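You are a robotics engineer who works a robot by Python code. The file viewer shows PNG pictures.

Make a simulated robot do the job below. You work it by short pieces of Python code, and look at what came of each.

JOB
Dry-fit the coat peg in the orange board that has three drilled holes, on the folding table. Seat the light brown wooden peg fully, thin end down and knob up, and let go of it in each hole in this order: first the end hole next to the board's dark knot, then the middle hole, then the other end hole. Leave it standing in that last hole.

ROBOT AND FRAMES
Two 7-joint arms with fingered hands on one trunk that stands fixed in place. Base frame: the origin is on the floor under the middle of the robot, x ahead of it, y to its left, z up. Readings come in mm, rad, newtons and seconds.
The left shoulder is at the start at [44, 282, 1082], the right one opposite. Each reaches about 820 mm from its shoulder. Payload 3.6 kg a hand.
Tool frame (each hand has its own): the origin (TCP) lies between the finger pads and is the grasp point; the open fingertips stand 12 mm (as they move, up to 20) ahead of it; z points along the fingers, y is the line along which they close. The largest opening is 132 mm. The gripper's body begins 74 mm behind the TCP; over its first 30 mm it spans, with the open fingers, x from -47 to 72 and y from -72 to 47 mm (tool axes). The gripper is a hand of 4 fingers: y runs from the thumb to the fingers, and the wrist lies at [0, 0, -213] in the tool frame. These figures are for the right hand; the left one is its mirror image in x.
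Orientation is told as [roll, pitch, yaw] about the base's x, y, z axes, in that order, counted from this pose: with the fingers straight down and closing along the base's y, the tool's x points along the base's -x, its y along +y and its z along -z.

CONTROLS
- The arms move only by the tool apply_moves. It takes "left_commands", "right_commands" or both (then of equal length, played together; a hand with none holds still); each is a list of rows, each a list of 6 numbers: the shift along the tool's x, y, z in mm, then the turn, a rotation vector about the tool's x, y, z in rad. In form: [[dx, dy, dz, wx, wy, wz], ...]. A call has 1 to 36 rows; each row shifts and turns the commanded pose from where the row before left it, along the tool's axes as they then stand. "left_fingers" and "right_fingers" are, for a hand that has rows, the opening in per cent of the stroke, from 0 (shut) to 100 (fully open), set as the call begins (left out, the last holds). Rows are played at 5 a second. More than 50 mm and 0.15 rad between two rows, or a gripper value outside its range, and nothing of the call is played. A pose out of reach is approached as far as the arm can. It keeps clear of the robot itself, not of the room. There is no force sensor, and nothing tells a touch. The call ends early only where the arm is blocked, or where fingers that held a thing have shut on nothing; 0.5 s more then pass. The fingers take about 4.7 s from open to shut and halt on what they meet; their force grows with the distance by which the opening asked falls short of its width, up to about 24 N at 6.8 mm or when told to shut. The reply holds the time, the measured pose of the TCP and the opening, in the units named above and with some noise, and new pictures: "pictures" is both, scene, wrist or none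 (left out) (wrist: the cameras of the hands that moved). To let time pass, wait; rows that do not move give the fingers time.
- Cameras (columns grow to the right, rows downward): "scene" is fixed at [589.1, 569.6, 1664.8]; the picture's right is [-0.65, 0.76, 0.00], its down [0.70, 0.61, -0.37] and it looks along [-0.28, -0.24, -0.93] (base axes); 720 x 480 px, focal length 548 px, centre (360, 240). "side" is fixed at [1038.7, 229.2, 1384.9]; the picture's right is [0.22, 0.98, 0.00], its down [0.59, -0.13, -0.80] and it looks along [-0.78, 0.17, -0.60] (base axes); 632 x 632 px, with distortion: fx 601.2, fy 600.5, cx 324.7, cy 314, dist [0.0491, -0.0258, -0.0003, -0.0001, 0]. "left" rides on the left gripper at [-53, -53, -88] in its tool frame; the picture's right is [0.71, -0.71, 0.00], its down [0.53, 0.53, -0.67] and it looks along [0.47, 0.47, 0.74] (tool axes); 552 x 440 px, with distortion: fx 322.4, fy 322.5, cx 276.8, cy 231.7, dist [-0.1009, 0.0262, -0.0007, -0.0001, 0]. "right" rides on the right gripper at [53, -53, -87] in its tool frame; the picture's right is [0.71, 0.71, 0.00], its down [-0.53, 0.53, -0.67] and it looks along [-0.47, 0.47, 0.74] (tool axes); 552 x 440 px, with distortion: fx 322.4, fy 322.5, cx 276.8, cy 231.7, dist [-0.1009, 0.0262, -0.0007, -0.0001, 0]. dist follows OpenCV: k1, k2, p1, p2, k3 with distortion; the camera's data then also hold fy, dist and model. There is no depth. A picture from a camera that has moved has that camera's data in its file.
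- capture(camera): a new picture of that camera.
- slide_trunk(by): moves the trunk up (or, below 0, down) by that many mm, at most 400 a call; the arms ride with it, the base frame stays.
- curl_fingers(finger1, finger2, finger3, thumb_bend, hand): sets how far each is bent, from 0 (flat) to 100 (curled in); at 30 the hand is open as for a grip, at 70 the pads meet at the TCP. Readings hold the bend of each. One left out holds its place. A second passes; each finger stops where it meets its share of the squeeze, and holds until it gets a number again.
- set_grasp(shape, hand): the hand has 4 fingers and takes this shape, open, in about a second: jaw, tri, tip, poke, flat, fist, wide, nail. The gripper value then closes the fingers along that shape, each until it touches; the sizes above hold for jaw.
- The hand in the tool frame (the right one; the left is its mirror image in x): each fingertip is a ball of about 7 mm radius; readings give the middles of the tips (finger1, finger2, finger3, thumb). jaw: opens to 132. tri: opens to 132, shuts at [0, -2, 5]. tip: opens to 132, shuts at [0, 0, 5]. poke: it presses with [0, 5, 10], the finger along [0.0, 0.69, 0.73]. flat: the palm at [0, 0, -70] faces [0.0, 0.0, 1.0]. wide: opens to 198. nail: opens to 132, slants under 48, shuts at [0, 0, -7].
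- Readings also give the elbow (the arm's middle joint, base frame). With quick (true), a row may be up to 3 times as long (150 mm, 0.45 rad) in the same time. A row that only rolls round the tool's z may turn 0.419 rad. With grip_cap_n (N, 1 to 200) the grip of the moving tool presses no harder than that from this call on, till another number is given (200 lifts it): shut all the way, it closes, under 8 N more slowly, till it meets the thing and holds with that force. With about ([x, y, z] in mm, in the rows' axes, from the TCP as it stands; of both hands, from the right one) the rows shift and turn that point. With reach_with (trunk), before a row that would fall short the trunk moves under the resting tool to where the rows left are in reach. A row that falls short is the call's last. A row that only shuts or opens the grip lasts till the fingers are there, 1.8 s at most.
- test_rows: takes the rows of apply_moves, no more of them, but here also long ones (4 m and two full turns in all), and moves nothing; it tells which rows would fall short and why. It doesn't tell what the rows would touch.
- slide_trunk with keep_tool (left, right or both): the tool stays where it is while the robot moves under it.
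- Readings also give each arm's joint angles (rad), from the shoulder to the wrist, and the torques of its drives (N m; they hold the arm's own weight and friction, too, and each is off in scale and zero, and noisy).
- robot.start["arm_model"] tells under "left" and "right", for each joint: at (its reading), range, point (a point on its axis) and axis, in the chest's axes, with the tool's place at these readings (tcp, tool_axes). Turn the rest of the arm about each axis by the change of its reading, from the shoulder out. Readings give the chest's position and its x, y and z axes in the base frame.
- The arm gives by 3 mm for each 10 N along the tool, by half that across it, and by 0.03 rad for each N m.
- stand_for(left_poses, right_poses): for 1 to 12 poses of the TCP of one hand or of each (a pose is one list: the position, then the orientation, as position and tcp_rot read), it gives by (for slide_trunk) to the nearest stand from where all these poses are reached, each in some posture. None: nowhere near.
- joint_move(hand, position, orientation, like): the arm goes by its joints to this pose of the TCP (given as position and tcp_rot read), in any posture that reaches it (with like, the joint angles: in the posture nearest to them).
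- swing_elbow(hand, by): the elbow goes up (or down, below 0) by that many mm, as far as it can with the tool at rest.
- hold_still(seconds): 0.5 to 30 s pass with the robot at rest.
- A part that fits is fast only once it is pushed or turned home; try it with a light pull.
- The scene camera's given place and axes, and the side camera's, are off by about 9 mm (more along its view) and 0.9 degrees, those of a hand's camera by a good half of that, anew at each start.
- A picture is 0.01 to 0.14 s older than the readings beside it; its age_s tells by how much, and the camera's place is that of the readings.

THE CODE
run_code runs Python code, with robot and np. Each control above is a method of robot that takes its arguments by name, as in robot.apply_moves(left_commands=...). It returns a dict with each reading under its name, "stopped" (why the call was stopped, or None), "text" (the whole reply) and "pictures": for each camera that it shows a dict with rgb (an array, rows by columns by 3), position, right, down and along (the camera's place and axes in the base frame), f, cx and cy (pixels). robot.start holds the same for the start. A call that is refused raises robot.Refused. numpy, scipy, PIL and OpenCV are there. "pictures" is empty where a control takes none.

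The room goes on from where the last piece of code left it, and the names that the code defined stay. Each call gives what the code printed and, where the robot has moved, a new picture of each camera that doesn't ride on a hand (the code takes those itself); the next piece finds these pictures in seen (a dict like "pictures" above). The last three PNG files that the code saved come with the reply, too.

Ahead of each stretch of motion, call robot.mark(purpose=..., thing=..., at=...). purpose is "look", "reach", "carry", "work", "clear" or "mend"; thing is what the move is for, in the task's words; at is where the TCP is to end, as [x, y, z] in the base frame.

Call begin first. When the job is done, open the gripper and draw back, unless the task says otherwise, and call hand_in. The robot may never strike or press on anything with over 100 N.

Request:
begin()

```text
The code runs in /workdir/runs/start0.
clock: 0.0
left_position: [342.4, 467.3, 1035.1]
left_tcp_rot: [-0.001, 0.001, 0.001]
left_finger_gap: 132.1
left_shape: jaw
left_bend: [30.0, 30.0, 30.0, 30.0]
left_fingertips: [[-72.8, 0.3, 5.5], [0.0, 73.0, 4.2], [72.9, 0.1, 5.3], [0.4, -73.0, 4.8]]
left_joint angles: [0.602, 1.777, -0.133, 1.936, -1.213, 1.848, -1.044]
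left_joint torques: [6.18, 9.17, 4.78, -0.91, 0.0, 0.19, 0.03]
left_elbow: [91.6, 582.6, 1160.5]
right_position: [413.6, 66.5, 974.4]
right_tcp_rot: [0.0, 0.003, 0.002]
right_finger_gap: 131.7
right_shape: jaw
right_bend: [30.0, 30.0, 30.0, 30.0]
right_fingertips: [[72.1, 0.4, 5.0], [-0.5, 71.6, 4.4], [-71.5, 0.1, 5.0], [-0.1, -73.6, 4.9]]
right_joint angles: [1.674, 0.192, -0.977, 1.356, 1.515, -1.857, -0.089]
right_joint torques: [13.91, 3.27, 2.66, 1.68, 0.2, -0.3, 0.29]
right_elbow: [357.8, -207.1, 1109.3]
trunk travel left (down, up): [-356.0, 319.0]
chest position: [12.5, 0.2, 1079.4]
chest axes: [[0.9982, 0.0004, -0.0598], [-0.0004, 1.0, -0.0001], [0.0598, 0.0001, 0.9982]]
at 0 s; pictures: scene, side
```

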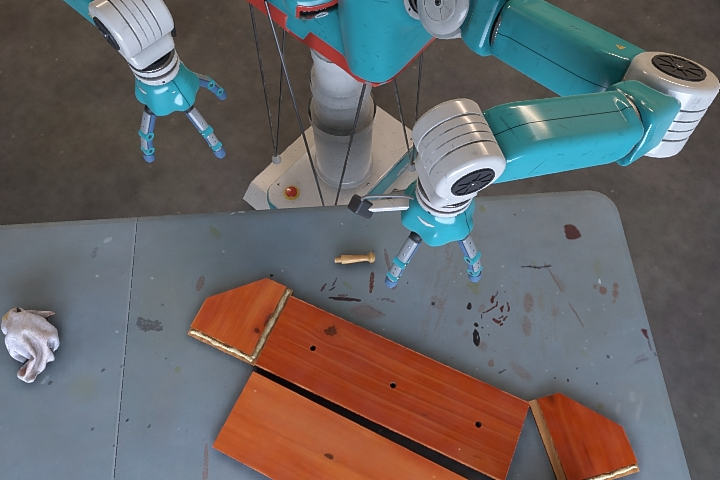

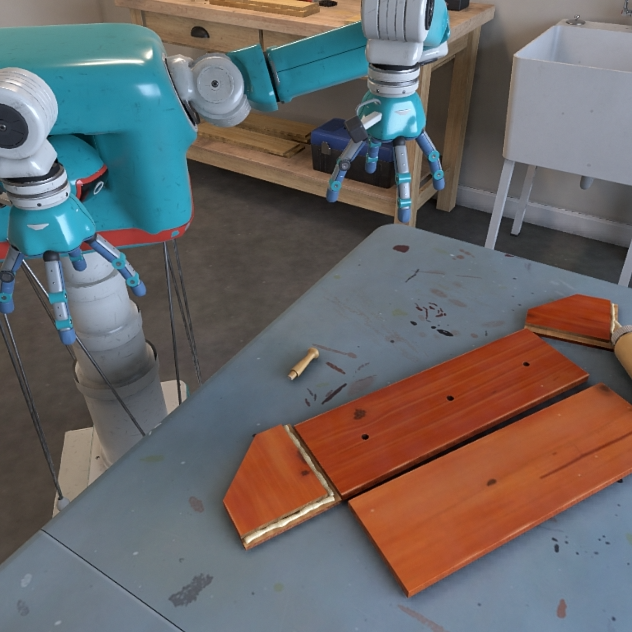

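```python
import cv2, json
from PIL import Image
print(robot.start.keys())
print(json.dumps(robot.start['arm_model'], default=lambda o: np.array(o).tolist()))
P0={}
for c in ['scene','side','left','right']:
    r=robot.capture(camera=c)
    p=r['pictures'][c]; P0[c]=p
    print(c,{k:v for k,v in p.items() if k!='rgb'})
def crop(p,box,s,name):
    im=Image.fromarray(p['rgb'] if isinstance(p,dict) else p).crop(box)
    im=im.resize((im.width*s,im.height*s),Image.BICUBIC); im.save(name)
crop(P0['scene'],(320,235,400,285),12,'a.png')
crop(P0['side'],(270,335,340,395),12,'b.png')
Image.fromarray(np.hstack([P0['left']['rgb'],P0['right']['rgb']])).save('c.png')
```

```text
dict_keys(['stopped', 'text', 'clock', 'left_position', 'left_tcp_rot', 'left_finger_gap', 'left_shape', 'left_bend', 'left_fingertips', 'left_joint angles', 'left_joint torques', 'left_elbow', 'right_position', 'right_tcp_rot', 'right_finger_gap', 'right_shape', 'right_bend', 'right_fingertips', 'right_joint angles', 'right_joint torques', 'right_elbow', 'trunk travel left (down, up)', 'chest position', 'chest axes', 'pictures', 'arm_model'])
{"left": {"at": [0.60196, 1.77727, -0.1323, 1.93522, -1.213, 1.84795, -1.04423], "range": [[-1.15192, 2.96706], [-0.40143, 2.56563], [-2.56563, 2.56563], [0.03491, 2.51327], [-2.86234, 2.86234], [-2.00713, 2.00713], [-3.00197, 3.00197]], "point": [[19.0, 214.5, 1.5], [30.4, 281.5, 4.9], [35.4, 372.6, 25.5], [72.9, 581.1, 86.3], [158.5, 561.6, 126.5], [317.9, 467.0, 189.8], [321.2, 467.0, 134.8]], "axis": [[0.0002, -0.9553, -0.2956], [0.8238, -0.1674, 0.5416], [-0.0527, -0.9739, -0.2208], [0.4507, 0.1741, -0.8755], [-0.8138, 0.4832, -0.3229], [0.5015, 0.8647, 0.0301], [-0.0599, 0.0, 0.9982]], "slides": [false, false, false, false, false, false, false], "tcp": [330.7, 467.0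, -22.8], "tool_axes": [[-0.9982, -0.0003, -0.0599], [-0.0003, 1.0, 0.0], [0.0599, 0.0, -0.9982]]}, "right": {"at": [1.67447, 0.19234, -0.97773, 1.35542, 1.51529, -1.85686, -0.08919], "range": [[-1.15192, 2.96706], [-0.40143, 2.56563], [-2.56563, 2.56563], [0.03491, 2.51327], [-2.86234, 2.86234], [-2.00713, 2.00713], [-3.00197, 3.00197]], "point": [[19.0, -214.7, 1.4], [39.0, -276.1, 22.6], [131.6, -263.7, 29.0], [343.3, -206.9, 51.8], [378.6, -121.0, 78.4], [391.9, 66.2, 134.5], [395.2, 66.2, 79.6]], "axis": [[-0.0002, -0.9554, 0.2954], [0.1042, -0.2939, -0.9501], [0.9888, 0.1331, 0.0673], [-0.0268, -0.2854, 0.958], [0.0679, 0.9556, 0.2866], [0.9943, -0.0885, 0.0594], [0.0596, -0.0001, -0.9982]], "slides": [false, false, false, false, false, false, false], "tcp": [404.6, 66.2, -78.0], "tool_axes": [[-0.9982, -0.0006, -0.0596], [-0.0006, 1.0, -0.0001], [0.0596, -0.0001, -0.9982]]}}
scene {'position': array([ 589.1,  569.6, 1664.8]), 'right': array([-0.6531,  0.7572,  0.    ]), 'down': array([ 0.7023,  0.6057, -0.3741]), 'along': array([-0.2833, -0.2443, -0.9274]), 'f': 548.2, 'cx': 360.0, 'cy': 240.0, 'age_s': 0.055}
side {'position': array([1038.7,  229.2, 1384.9]), 'right': array([0.2168, 0.9762, 0.    ]), 'down': array([ 0.5886, -0.1307, -0.7978]), 'along': array([-0.7788,  0.173 , -0.6029]), 'f': 601.2, 'cx': 324.7, 'cy': 314.0, 'fy': 600.5, 'dist': array([ 0.0491, -0.0258, -0.0003, -0.0001,  0.    ]), 'model': 'radial', 'age_s': 0.084}
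left {'position': array([ 395.2,  414.1, 1122.3]), 'right': array([-0.707 , -0.7073,  0.001 ]), 'down': array([-0.5258,  0.5265,  0.6682]), 'along': array([-0.4731,  0.4718, -0.744 ]), 'f': 322.4, 'cx': 276.8, 'cy': 231.7, 'fy': 322.5, 'dist': array([-1.009e-01,  2.620e-02, -7.000e-04, -1.000e-04,  0.000e+00]), 'model': 'radial', 'age_s': 0.034}
right {'position': array([ 359.4,   12.6, 1063.4]), 'right': array([-7.079e-01,  7.063e-01,  7.000e-04]), 'down': array([0.5266, 0.5271, 0.667 ]), 'along': array([ 0.4708,  0.4726, -0.745 ]), 'f': 322.4, 'cx': 276.8, 'cy': 231.7, 'fy': 322.5, 'dist': array([-1.009e-01,  2.620e-02, -7.000e-04, -1.000e-04,  0.000e+00]), 'model': 'radial', 'age_s': 0.03}
at 0 s; pictures: a.png, b.png, c.png
```

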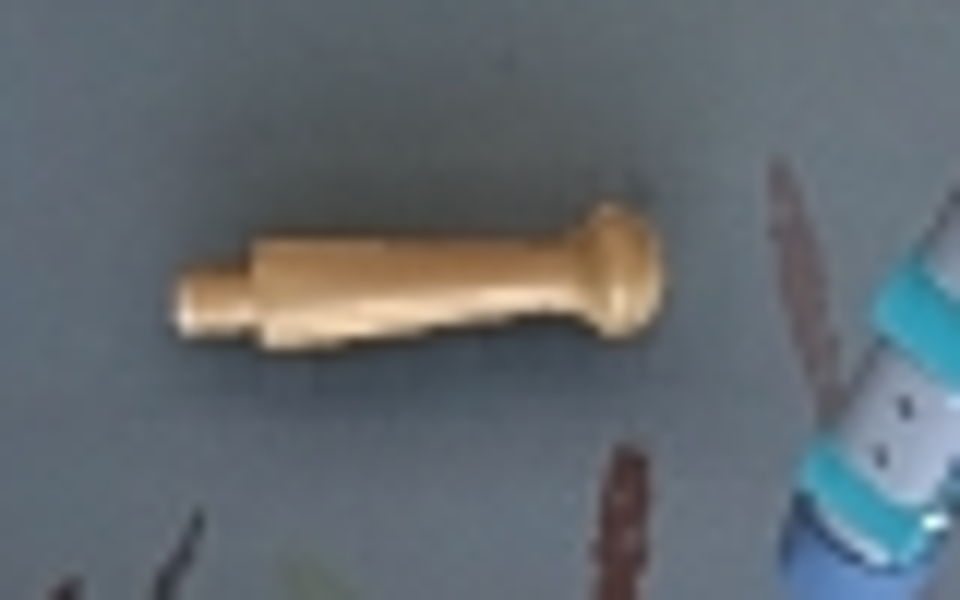

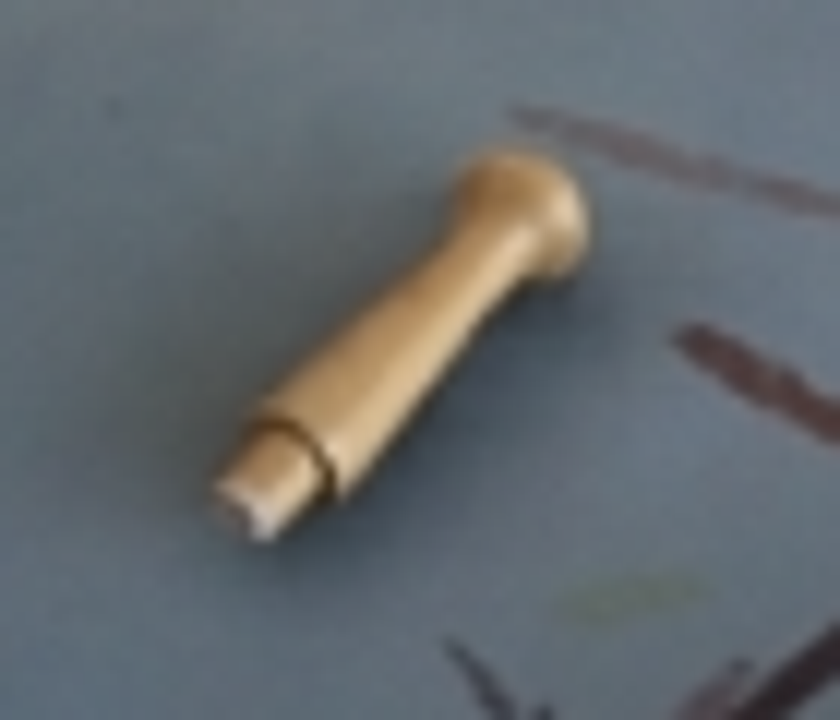

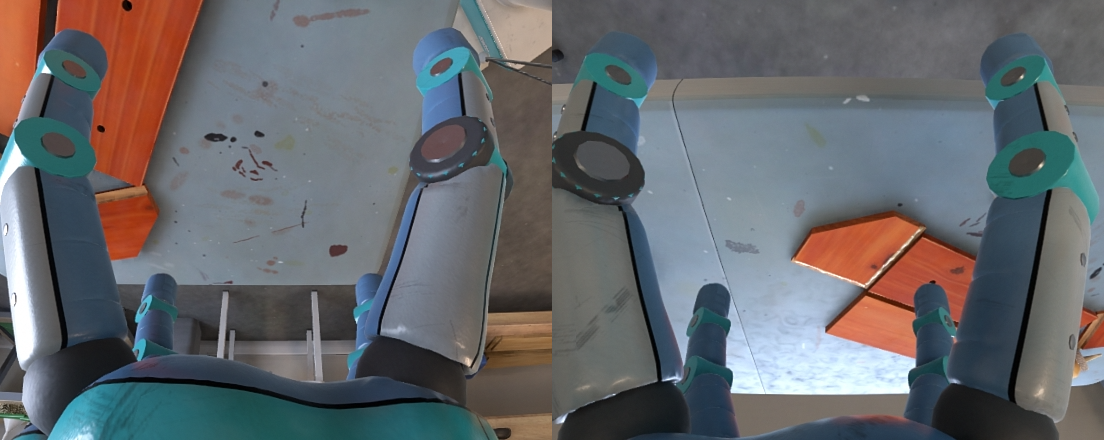

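```python
from scipy.spatial.transform import Rotation as Rot
from scipy.optimize import least_squares
np.set_printoptions(precision=3,suppress=True,linewidth=160)
def K(p): return np.array([[p['f'],0,p['cx']],[0,p.get('fy',p['f']),p['cy']],[0,0,1.]])
def D(p): return np.array(p.get('dist',np.zeros(5)),float)
def RC(p):
    M=np.stack([p['right'],p['down'],p['along']],1); u,s,v=np.linalg.svd(M); return u@v
def ray(p,uv):
    n=cv2.undistortPoints(np.array([[uv]],float),K(p),D(p))[0,0]
    d=RC(p)@np.array([n[0],n[1],1]); return np.array(p['position'],float),d/np.linalg.norm(d)
def proj(p,X):
    X=np.atleast_2d(np.array(X,float)); Xc=(X-p['position'])@RC(p)
    return cv2.projectPoints(Xc,np.zeros(3),np.zeros(3),K(p),D(p))[0][:,0]
def tri(obs):
    A=np.zeros((3,3));b=np.zeros(3)
    for p,uv in obs:
        o,d=ray(p,uv);M=np.eye(3)-np.outer(d,d);A+=M;b+=M@o
    X=np.linalg.solve(A,b)
    return X,[ (proj(p,X)[0]-uv).round(1) for p,uv in obs]
def onz(p,uv,z):
    o,d=ray(p,uv);return o+d*(z-o[2])/d[2]
def blob(p,uv,r=7):
    g=p['rgb'].astype(float)[...,0]; u,v=int(round(uv[0])),int(round(uv[1]))
    v0=max(v-r,0);u0=max(u-r,0)
    w=g[v0:v+r+1,u0:u+r+1]; bg=np.median(w); 
    m=np.clip((bg-w)/(bg-w.min())-0.3,0,0.4)
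    yy,xx=np.mgrid[:w.shape[0],:w.shape[1]]
    return np.array([u0+(m*xx).sum()/m.sum(),v0+(m*yy).sum()/m.sum()]), 2*np.sqrt(m.sum()/0.4/np.pi)
S,Sd,L,R_=P0['scene'],P0['side'],P0['left'],P0['right']
hs=[blob(S,u) for u in [(313,348),(392,385),(478,424)]]
hd=[blob(Sd,u) for u in [(365,437),(450,398),(526,364)]]
print(hs,hd)
for a,b in zip(hs,hd): print(tri([(S,a[0]),(Sd,b[0])]))
print(blob(L,(127,6)),blob(L,(101,129)))
print('tip',tri([(S,(320+178/12-.5,235+305/12-.5)),(Sd,(270+243/12-.5,335+515/12-.5))]))
print('knob',tri([(S,(320+612/12-.5,235+272/12-.5)),(Sd,(270+520/12-.5,335+215/12-.5))]))
print('stain',tri([(S,(572,232)),(Sd,(401,248))]),tri([(S,(572,232)),(Sd,(401,248)),(L,(338,251))]))
print('stain',tri([(S,(149,324)),(Sd,(191,590))]),tri([(S,(149,324)),(Sd,(191,590)),(R_,(741-552,247))]))
crop(S,(0,180,720,480),2,'a.png');crop(Sd,(0,200,632,632),2,'b.png');crop(L,(0,0,552,440),2,'c.png')
```

```text
[(array([312.453, 347.926]), np.float64(5.191655840140907)), (array([392.488, 385.145]), np.float64(5.186249645218624)), (array([477.867, 424.18 ]), np.float64(5.598632140784077))] [(array([364.789, 436.552]), np.float64(5.8845650148083095)), (array([449.835, 397.843]), np.float64(5.557826312938666)), (array([525.817, 363.712]), np.float64(4.751278754632309))]
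(array([510.681, 399.589, 760.064]), [array([0.5, 1.6]), array([-1.9, -0.8])])
(array([471.327, 537.436, 765.261]), [array([0.4, 1.6]), array([-1.7, -0.6])])
(array([431.078, 675.492, 769.327]), [array([0.5, 1.8]), array([-1.8, -0.5])])
(array([126.664,   4.995]), np.float64(9.880031971761484)) (array([100.594, 128.409]), np.float64(7.052827230525354))
tip (array([370.4  , 321.929, 756.214]), [array([0.3, 0.7]), array([-0.8, -0.4])])
knob (array([325.849, 367.346, 760.196]), [array([0.2, 0.5]), array([-0.5, -0.2])])
stain (array([ 52.634, 606.985, 761.074]), [array([-0.4, -1. ]), array([0.9, 0.3])]) (array([ 56.135, 606.647, 759.458]), [array([-1.9,  0.6]), array([1.2, 1.9]), array([2.3, 3.6])])
stain (array([662.129, 157.57 , 738.99 ]), [array([0.9, 2.5]), array([-3.7, -1.7])]) (array([665.057, 155.025, 741.98 ]), [array([-2. ,  2.4]), array([-6.4, -0.1]), array([5.4, 0. ])])
at 0 s; pictures: a.png, b.png, c.png
```

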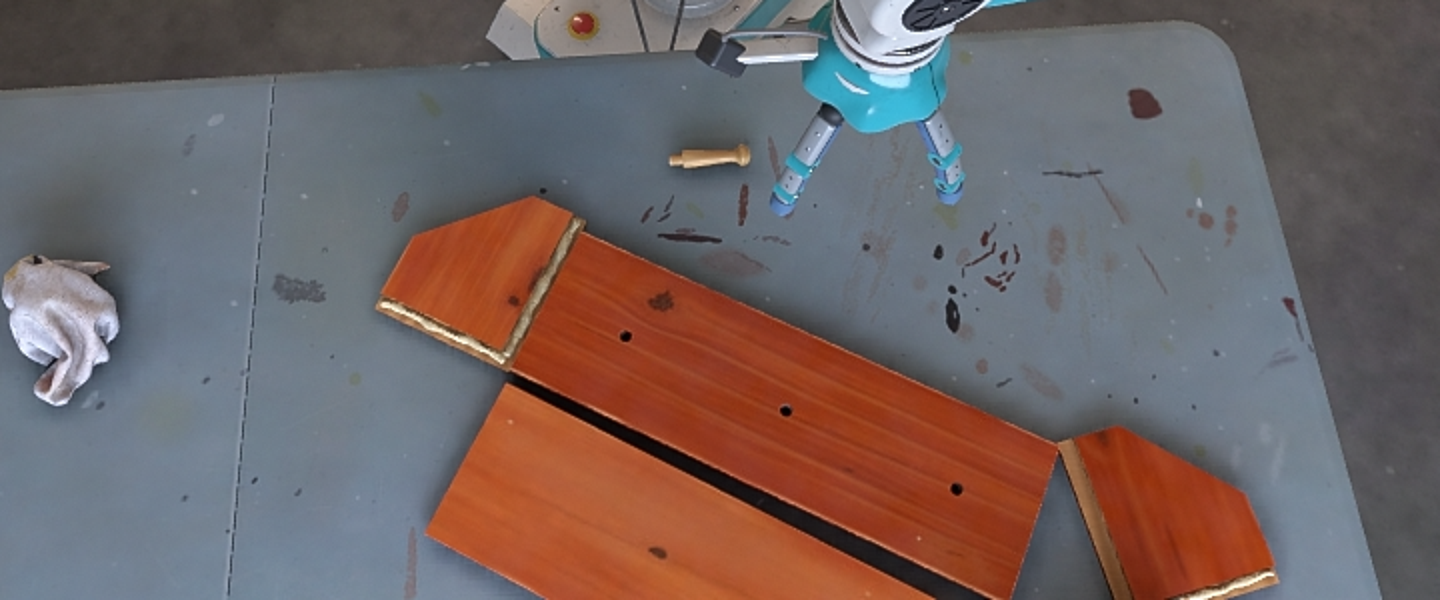

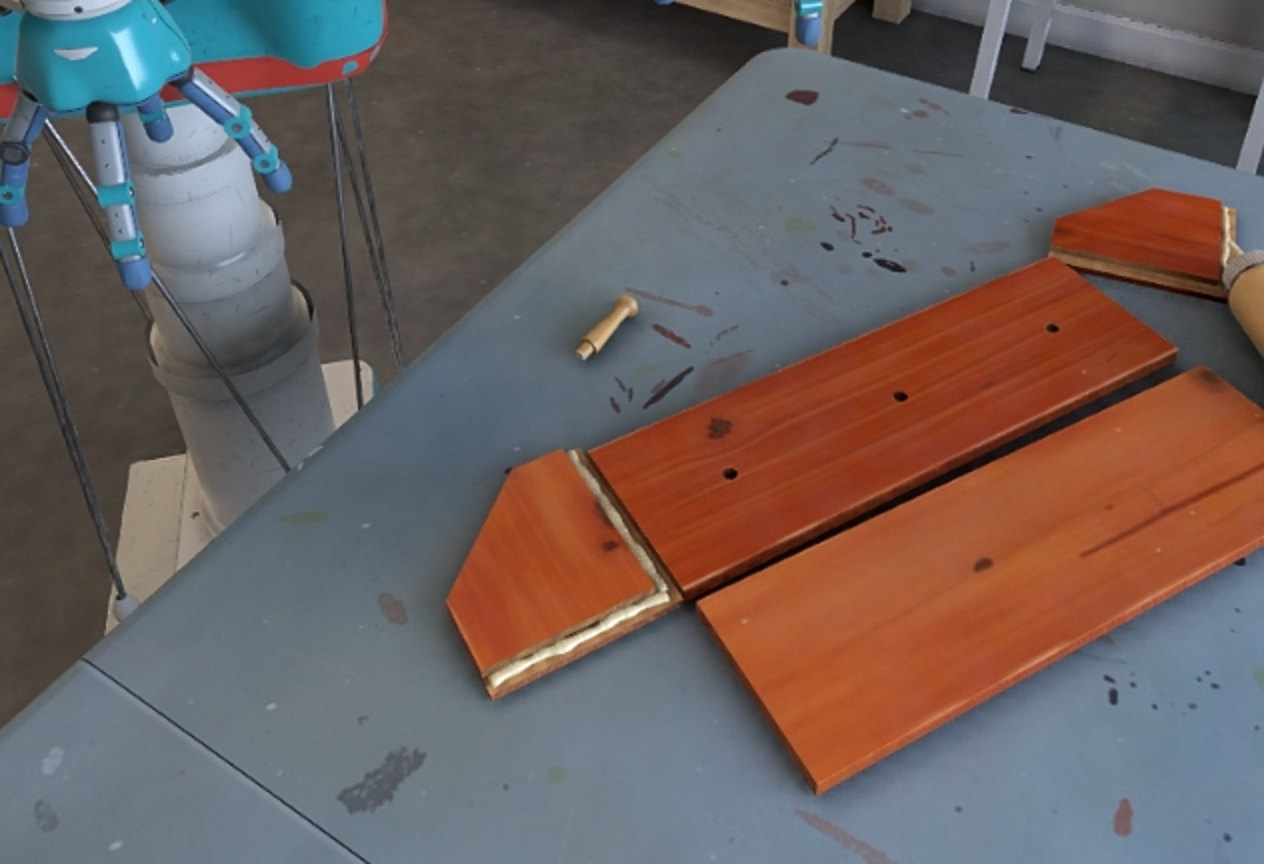

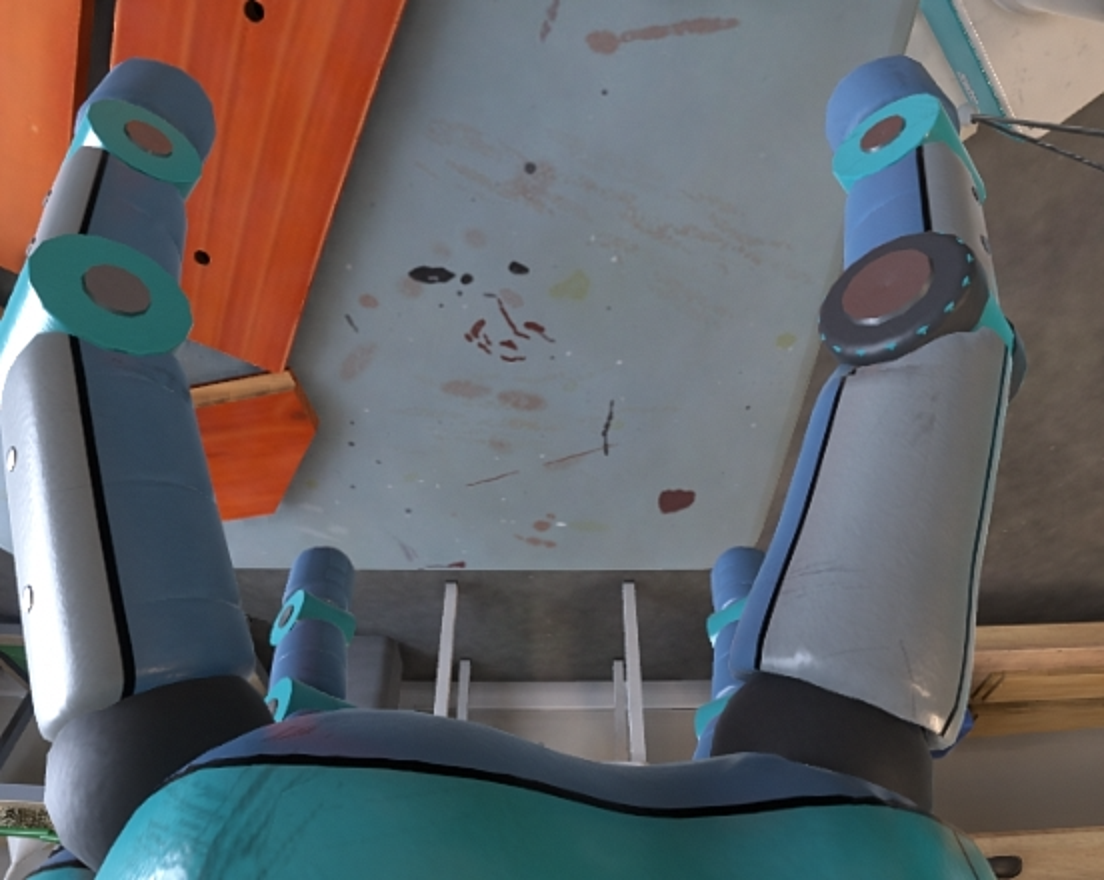

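```python
def avg(c,n=6):
    ps=[robot.capture(camera=c)['pictures'][c] for _ in range(n)]
    p=dict(ps[-1]); p['rgb']=np.mean([q['rgb'] for q in ps],0).round().astype(np.uint8)
    for k in ['position','right','down','along']: p[k]=np.mean([q[k] for q in ps],0)
    return p
S=avg('scene');Sd=avg('side');L=avg('left');R_=avg('right')
print(L['position'],L['along'])
crop(Sd,(300,0,480,240),5,'a.png');crop(Sd,(0,150,170,360),5,'b.png');crop(S,(100,20,250,180),6,'c.png')
def Rtool(rpy): return Rot.from_euler('xyz',rpy).as_matrix()@np.diag([-1.,1,-1])
r=robot.capture(camera='left'); print(r['text'])
p0=np.array(r['left_position']);R0=Rtool(r['left_tcp_rot'])
def ray_tool(p,uv,p0,R0):
    o,d=ray(p,uv);return R0.T@(o-p0),R0.T@d
for nm,uv,ax,val in [('thumb DIP',(441,66.5),0,-8),('thumb PIP',(443.5,143),0,-10),('f1 DIP',(73.5,69),1,-8),('f1 PIP',(58,144.5),1,-10)]:
    o,d=ray_tool(L,uv,p0,R0)
    print(nm,[ (o+d*(v-o[ax])/d[ax]).round(1) for v in (val+1,val,val-1)])
print(proj(L,p0+np.array(r['left_fingertips'])@R0.T))
print(proj(Sd,p0+np.array(r['left_fingertips'])@R0.T))
print(proj(S,p0+np.array(r['left_fingertips'])@R0.T))
```

```text
[ 395.2  414.1 1122.3] [-0.473  0.472 -0.744]
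taken
Traceback (most recent call last):
  File "code3", line 12, in <module>
    p0=np.array(r['left_position']);R0=Rtool(r['left_tcp_rot'])
                ~^^^^^^^^^^^^^^^^^
KeyError: 'left_position'
at 0 s; pictures: a.png, b.png, c.png
```

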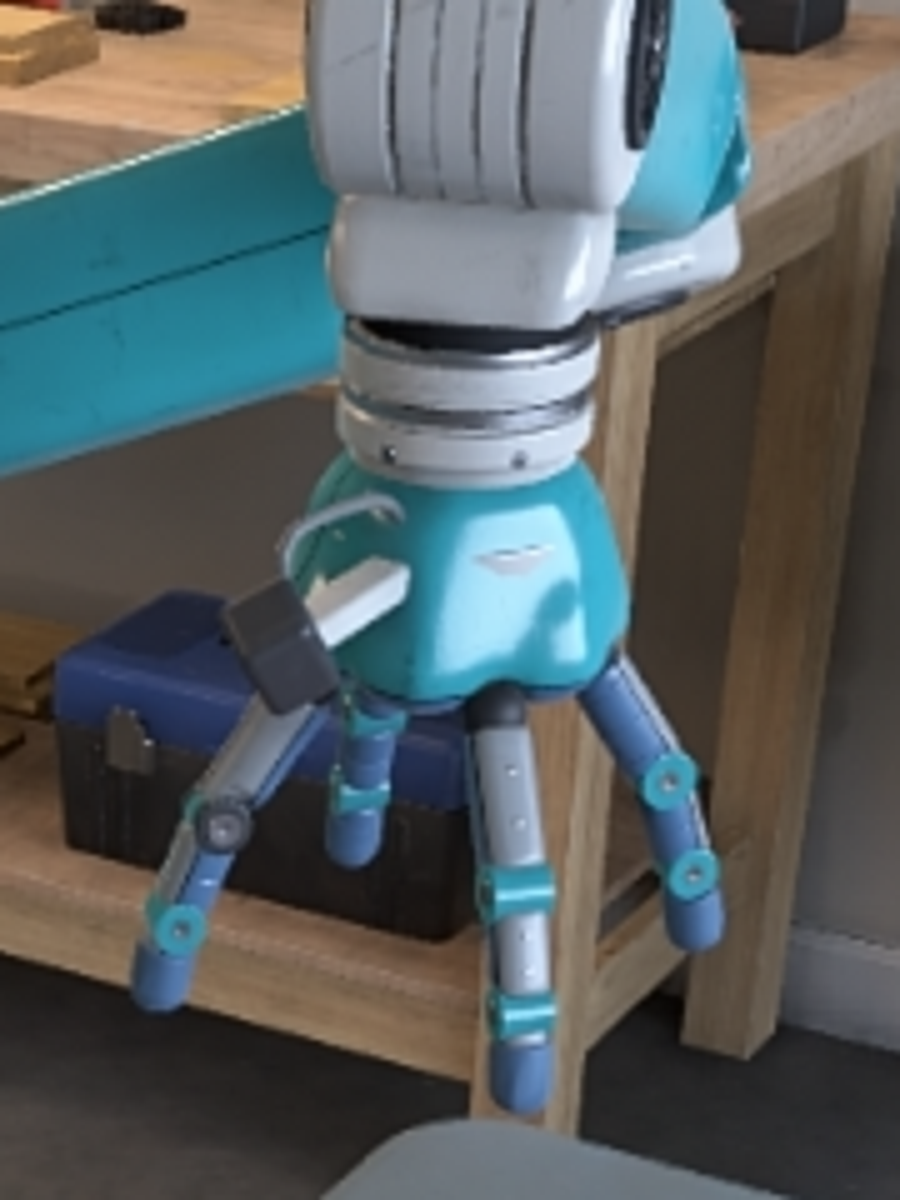

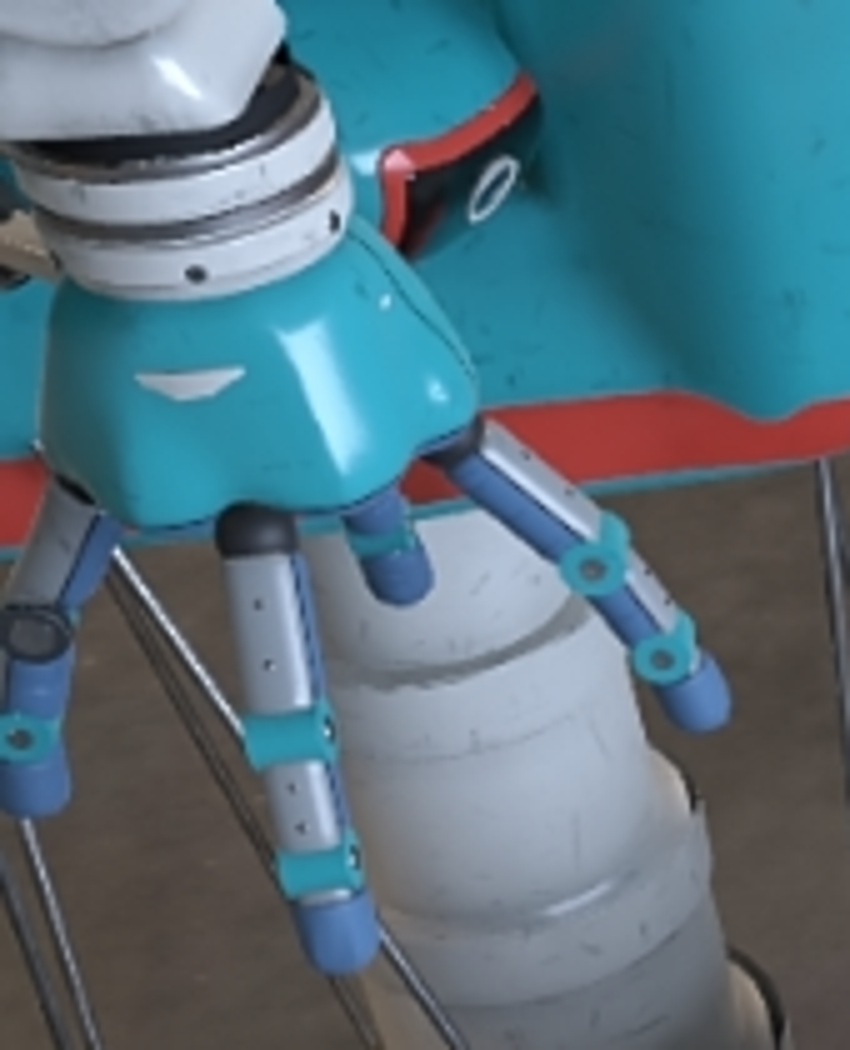

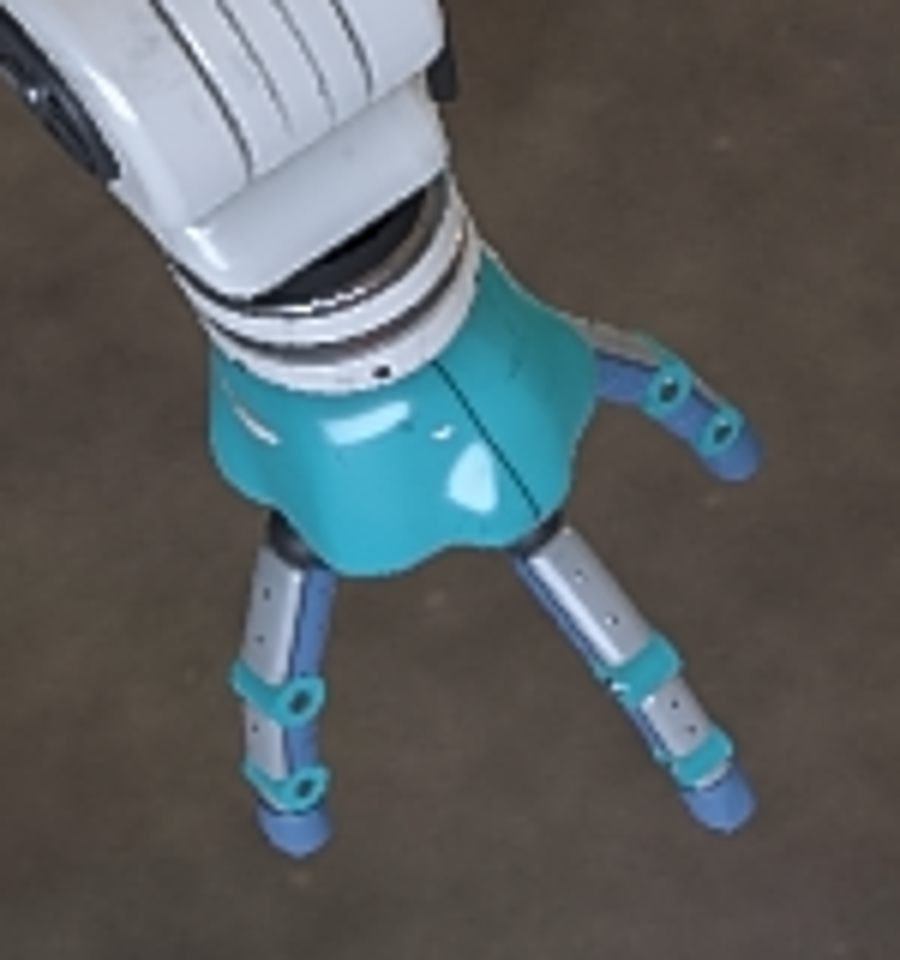

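```python
r=robot.start
p0=np.array(r['left_position']);R0=Rtool(r['left_tcp_rot'])
def ray_tool(p,uv,p0,R0):
    o,d=ray(p,uv);return R0.T@(o-p0),R0.T@d
for nm,uv,ax,val in [('thumb DIP',(441,66.5),0,-8),('thumb PIP',(443.5,143),0,-10),('f1 DIP',(73.5,69),1,-8),('f1 PIP',(58,144.5),1,-10)]:
    o,d=ray_tool(L,uv,p0,R0)
    print(nm,[ (o+d*(v-o[ax])/d[ax]).round(1) for v in (val+1,val,val-1)])
print(proj(L,p0+np.array(r['left_fingertips'])@R0.T))
print(proj(Sd,p0+np.array(r['left_fingertips'])@R0.T))
print(proj(S,p0+np.array(r['left_fingertips'])@R0.T))
pr=np.array(r['right_position']);Rr=Rtool(r['right_tcp_rot'])
print(proj(Sd,pr+np.array(r['right_fingertips'])@Rr.T))
print(proj(S,pr+np.array(r['right_fingertips'])@Rr.T))
crop(S,(320,200,620,400),4,'a.png');crop(Sd,(270,220,570,440),4,'b.png');crop(R_,(150,70,450,350),4,'c.png')
```

```text
thumb DIP [array([ -7. , -68.5,   1.6]), array([ -8. , -68.2,  -0.4]), array([ -9. , -67.8,  -2.3])]
thumb PIP [array([ -9. , -56.7, -29. ]), array([-10. , -56.7, -30.3]), array([-11. , -56.6, -31.7])]
f1 DIP [array([-72.5,  -7. , -10.4]), array([-72.,  -8., -12.]), array([-71.6,  -9. , -13.7])]
f1 PIP [array([-62.5,  -9. , -37.2]), array([-62.2, -10. , -38.3]), array([-62. , -11. , -39.5])]
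[[ 89.365  72.202]
 [168.774 300.53 ]
 [382.634 298.654]
 [463.336  72.355]]
[[404.037 220.914]
 [438.516 188.866]
 [371.055 172.541]
 [332.466 199.962]]
[[390.07  284.445]
 [474.565 278.008]
 [462.176 201.956]
 [382.347 206.902]]
[[ 79.476 268.246]
 [136.705 293.224]
 [ 66.337 339.01 ]
 [  4.794 309.154]]
[[216.641  97.074]
 [214.366 154.657]
 [144.918 159.288]
 [148.528 100.687]]
at 0 s; pictures: a.png, b.png, c.png
```

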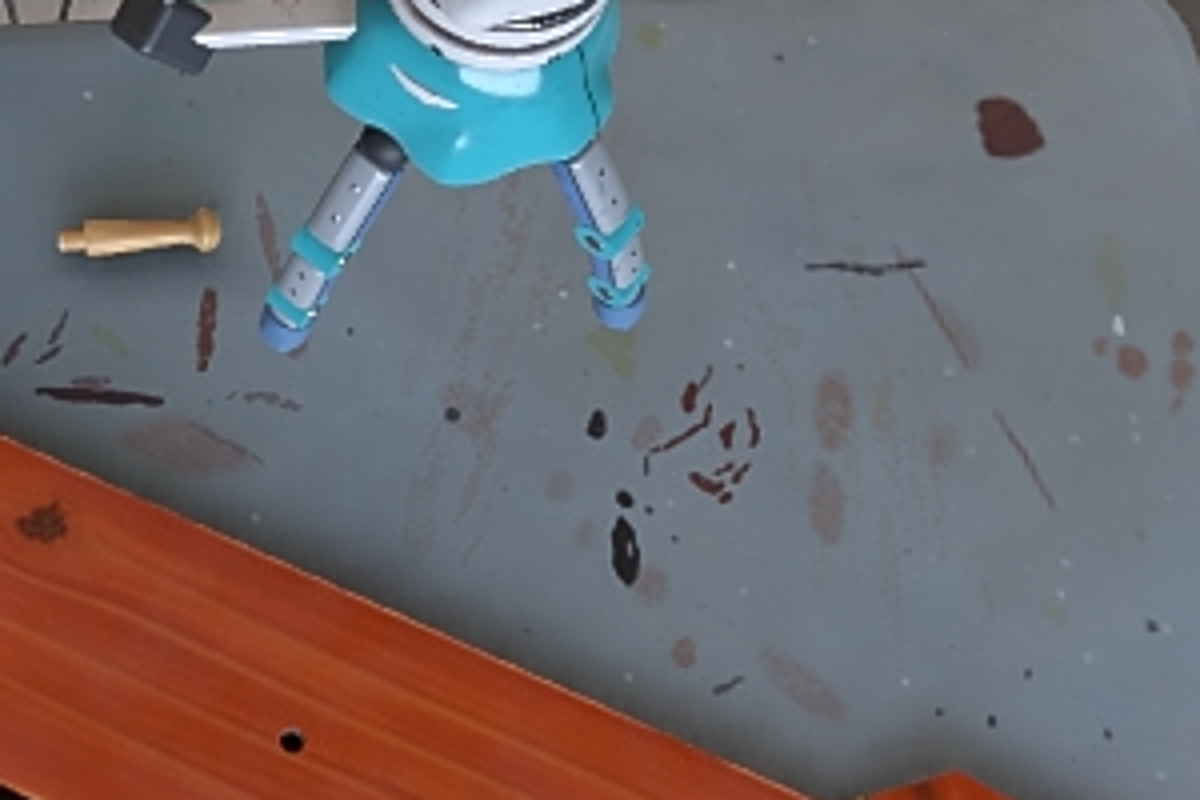

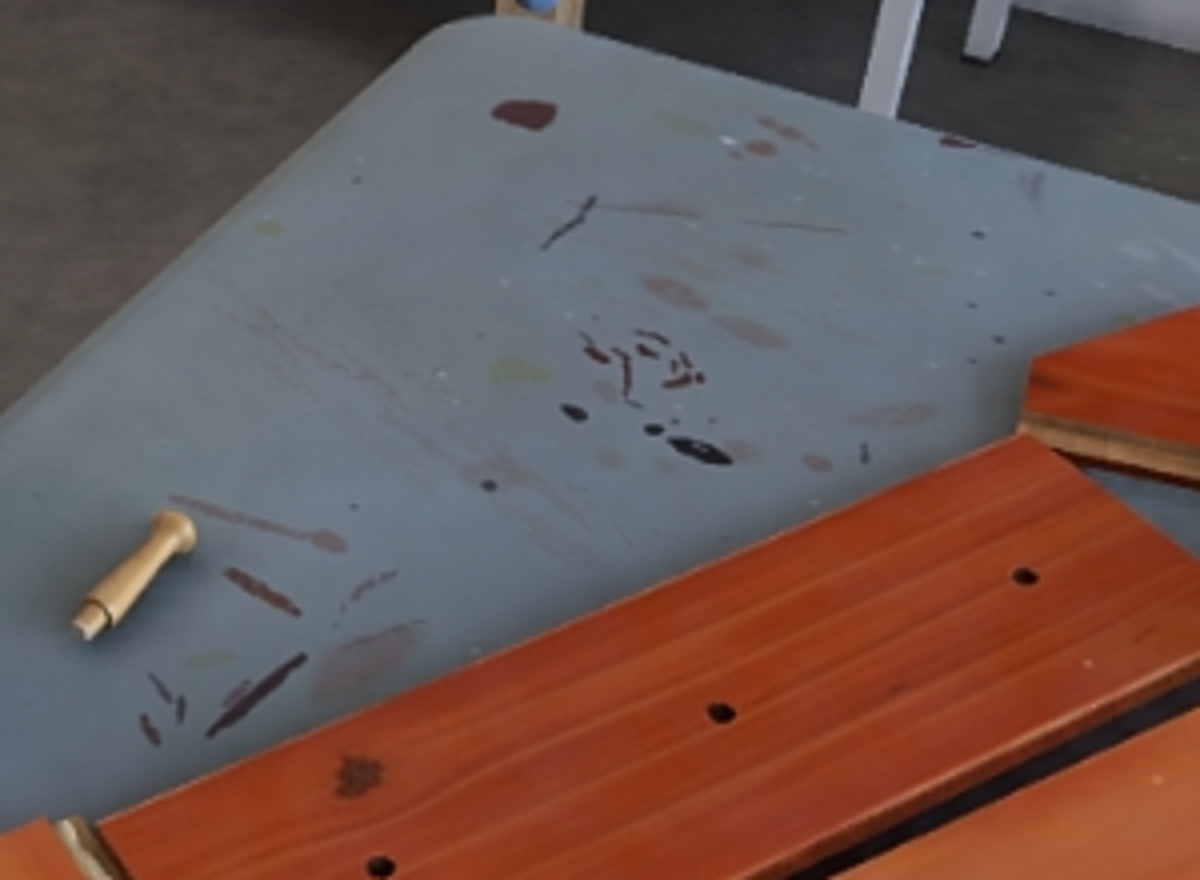

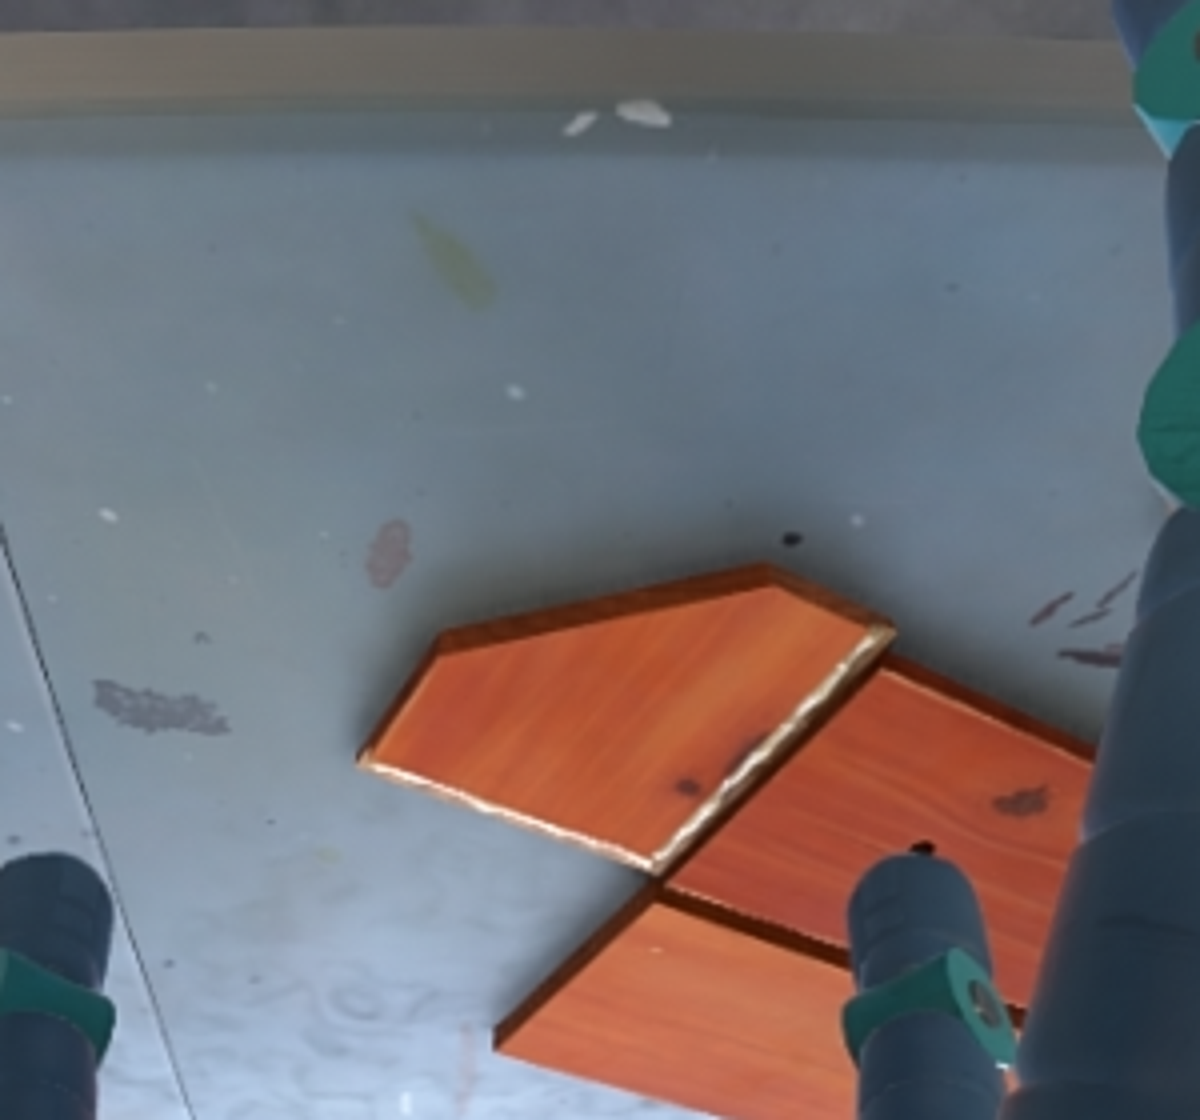

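```python
from scipy import ndimage as ndi
def cblob(p,uv,r=6):
    im=p['rgb'].astype(float); u,v=int(round(uv[0])),int(round(uv[1]))
    v0=max(v-r,0);u0=max(u-r,0); w=im[v0:v+r+1,u0:u+r+1]
    edge=np.concatenate([w[0],w[-1],w[:,0],w[:,-1]]); bg=np.median(edge,0)
    d=np.linalg.norm(w-bg,axis=2); s=8
    d=cv2.resize(d,None,fx=s,fy=s,interpolation=cv2.INTER_CUBIC)
    cy,cx=int((uv[1]-v0+.5)*s),int((uv[0]-u0+.5)*s)
    sub=d[max(cy-12,0):cy+13,max(cx-12,0):cx+13]; k=np.unravel_index(sub.argmax(),sub.shape)
    lab,n=ndi.label(d>0.5*sub.max()); m=ndi.binary_fill_holes(lab==lab[max(cy-12,0)+k[0],max(cx-12,0)+k[1]])
    yy,xx=np.nonzero(m)
    return np.array([u0+(xx.mean()+.5)/s-.5,v0+(yy.mean()+.5)/s-.5])
cS=lambda x,y:(320+x/4-.5,200+y/4-.5); cD=lambda x,y:(270+x/4-.5,220+y/4-.5); cL=lambda x,y:(x/2-.5,y/2-.5); cR=lambda x,y:(150+x/4-.5,70+y/4-.5)
cS2=lambda x,y:(x/2-.5,180+y/2-.5); cD2=lambda x,y:(x/2-.5,200+y/2-.5)
views={'S':(S,'scene'),'D':(Sd,'side'),'L0':(L,'left'),'R0':(R_,'right')}
raw={'m1':(4,{'S':cS(452,414),'D':cD(489,485),'L0':cL(530,168)}),
'm2':(6,{'S':cS(597,424),'D':cD(574,412),'L0':cL(518,268)}),
'm3':(4,{'S':cS(624,498),'D':cD(654,429),'L0':cL(466,279)}),
'm4':(13,{'S':cS(1008,128),'D':cD(526,114),'L0':cL(676,500)}),
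'm5':(4,{'S':cS(350,331),'D':cD(353,507),'L0':cL(604,92)}),
'm6':(4,{'S':cS(779,58),'D':cD(357,180),'L0':cL(748,408)}),
'm7':(4,{'S':cS(1152,626),'D':cD(979,234),'L0':cL(352,486)}),
'm8':(4,{'S':cS(992,720),'D':cD(998,339),'L0':cL(351,444)}),
'm9':(7,{'S':cS(684,652),'D':cD(817,462),'L0':cL(368,301)}),
'm10':(12,{'S':cS2(400,207),'D':cD2(393,608),'R0':cR(389,553)}),
'm11':(3,{'S':cS2(542,190),'R0':cR(792,539)}),
'm12':(5,{'S':cS2(193,191),'D':cD2(271,706),'R0':cR(108,515)}),
'm13':(5,{'S':cS2(362,142),'D':cD2(366,525),'R0':cR(516,392)}),
'hk':(9,{'S':cS(42,522),'D':cD(359,776),'R0':cR(1022,801)}),
'h1':(7,{'S':hs[0][0],'D':hd[0][0]}),
'h2':(8,{'S':hs[1][0],'D':hd[1][0],'L0':(126.7,5)}),
'h3':(7,{'S':hs[2][0],'D':hd[2][0],'L0':(100.6,128.4)})}
OBS=[]
for m,(rr,o) in raw.items():
    for v,uv in o.items():
        q=cblob(views[v][0],uv,rr)
        if np.linalg.norm(q-uv)>1: print(m,v,q-uv); q=np.array(uv)
        OBS.append((m,v,q,0.35))
# fingertip centres (base frame known)
ftL=p0+np.array([[-73,0,5],[0,73,5],[73,0,5],[0,-73,5]])@R0.T; ftR=pr+np.array(r['right_fingertips'])@Rr.T
FIX=[(ftL[0],'D',(300+521/5-.5,1085/5-.5),1),(ftL[1],'D',(300+696/5-.5,924/5-.5),1),(ftL[2],'D',(300+352/5-.5,842/5-.5),1),(ftL[3],'D',(300+160/5-.5,985/5-.5),1),
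(ftR[0],'D',(400/5-.5,150+574/5-.5),1),(ftR[1],'D',(698/5-.5,150+699/5-.5),1),(ftR[2],'D',(341/5-.5,150+938/5-.5),1),(ftR[3],'D',(33/5-.5,150+784/5-.5),1),
(ftR[0],'S',(100+733/6-.5,20+455/6-.5),1),(ftR[1],'S',(100+723/6-.5,20+800/6-.5),1),(ftR[2],'S',(100+297/6-.5,20+826/6-.5),1),
(ftL[0],'S',cS(284,331),1),(ftL[1],'S',cS(619,308),1),
(ftL[0],'L0',cL(152,120),3),(ftL[1],'L0',cL(323,577),1.5),(ftL[2],'L0',cL(742,577),1.5),(ftL[3],'L0',cL(886,117),3)]
def corr(p,c):
    q=dict(p); M=RC(p); q['position']=p['position']+M@c[:3]; M2=M@Rot.from_rotvec(c[3:6]).as_matrix()
    q['right'],q['down'],q['along']=M2.T; return q
cams=['scene','side','left','right']
def BA(verbose=True):
    ms=sorted({o[0] for o in OBS}); hv=[v for v in views if views[v][1] in('left','right')]
    x0=[np.zeros(24),[750,765]]
    for m in ms:
        o=[o for o in OBS if o[0]==m][0]; x0.append(onz(views[o[1]][0],o[2],765 if m[0]=='h' else 750)[:2])
    x0.append(np.zeros(6*len(hv))); x0=np.concatenate(x0)
    def unpack(x):
        C={c:x[6*i:6*i+6]*[1,1,1,.001,.001,.001] for i,c in enumerate(cams)}
        X={m:np.r_[x[26+2*i:28+2*i],x[25] if m[0]=='h' else x[24]] for i,m in enumerate(ms)}
        E=x[26+2*len(ms):].reshape(-1,6)
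        V={v:corr(p,C[c]+(E[hv.index(v)]*[1,1,1,.001,.001,.001] if v in hv else 0)) for v,(p,c) in views.items()}
        return C,X,V,E
    def res(x):
        C,X,V,E=unpack(x); out=[]
        for v in views:
            o=[(X[a[0]],a[2],a[3]) for a in OBS if a[1]==v]+[(a[0],a[2],a[3]) for a in FIX if a[1]==v]
            if o: out.append(((proj(V[v],[a[0] for a in o])-np.array([a[1] for a in o]))/np.array([a[2] for a in o])[:,None]).ravel())
        for c in cams: out.append(C[c]/(np.array([6,6,9,.01,.01,.01])*(1 if c[0]=='s' else .6)))
        out.append((E/[.4,.4,.4,1.5,1.5,1.5]).ravel())
        return np.concatenate(out)
    s=least_squares(res,x0,loss='soft_l1',f_scale=2); C,X,V,E=unpack(s.x)
    sd=np.sqrt(np.diag(np.linalg.inv(s.jac.T@s.jac)))
    if verbose:
        print('cost',s.cost,len(s.fun),'z',s.x[24:26],sd[24:26])
        for i,c in enumerate(cams): print(c,s.x[6*i:6*i+6],sd[6*i:6*i+6])
        for m in ['h1','h2','h3']: i=ms.index(m); print(m,X[m],sd[26+2*i:28+2*i])
        for a in OBS:
            e=proj(V[a[1]],X[a[0]])[0]-a[2]
            if np.linalg.norm(e)>3*a[3]: print('out',a[0],a[1],e)
        print(dict(zip(hv,E.round(2).tolist())))
    return C,X,V
C,X,V=BA()
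for a in FIX: print(a[1],proj(V[a[1]],a[0])[0]-a[2])
print('tip',tri([(V['S'],(320+178/12-.5,235+305/12-.5)),(V['D'],(270+243/12-.5,335+515/12-.5))]))
print('knob',tri([(V['S'],(320+612/12-.5,235+272/12-.5)),(V['D'],(270+520/12-.5,335+215/12-.5))]))
crop(S,(325,240,385,280),18,'a.png');crop(Sd,(280,340,330,390),18,'b.png')
```

```text
cost 778.7229126153143 168 z [737.687 750.026] [1.24  1.211]
scene [-11.296  -1.723 -12.999  -6.332  12.594  -9.663] [3.203 2.9   1.759 3.473 3.9   2.067]
side [ -2.896  -2.293  -3.376 -10.448   2.896   6.324] [2.257 1.929 1.457 2.328 2.694 1.589]
left [ 4.125  4.084 -2.84  -5.113  6.827 -1.748] [0.789 0.761 0.744 3.327 3.522 2.527]
right [ 2.817  1.256  1.612  2.445  5.98  -2.868] [2.059 2.247 1.454 4.898 4.515 3.469]
h1 [513.388 400.849 750.026] [1.04  0.735]
h2 [470.7   542.36  750.026] [1.071 0.892]
h3 [427.763 685.142 750.026] [1.245 1.283]
out m7 L0 [27.072 11.429]
out m12 S [53.262  1.841]
out m13 S [40.26  -0.332]
{'L0': [0.04, 0.04, -0.02, -0.3, 0.37, -0.11], 'R0': [0.03, 0.02, 0.01, 0.15, 0.34, -0.17]}
D [-0.058 -0.492]
D [-0.921  0.089]
D [ 0.393 -0.349]
D [ 0.761 -0.605]
D [0.815 1.075]
D [-1.216  0.775]
D [ 0.869 -0.801]
D [0.489 0.517]
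S [-1.741 -0.442]
S [-2.341 -0.82 ]
S [-0.296 -1.36 ]
S [ 0.517 -0.609]
S [-0.518 -0.082]
L0 [2.291 0.413]
L0 [-0.864 -0.325]
L0 [-0.19   0.026]
L0 [-2.266  2.033]
tip (array([370.564, 321.907, 745.236]), [array([-0.1, -0.2]), array([0.2, 0.1])])
knob (array([324.239, 368.014, 747.6  ]), [array([-0. , -0.1]), array([0.1, 0.1])])
at 0 s; pictures: a.png, b.png
```

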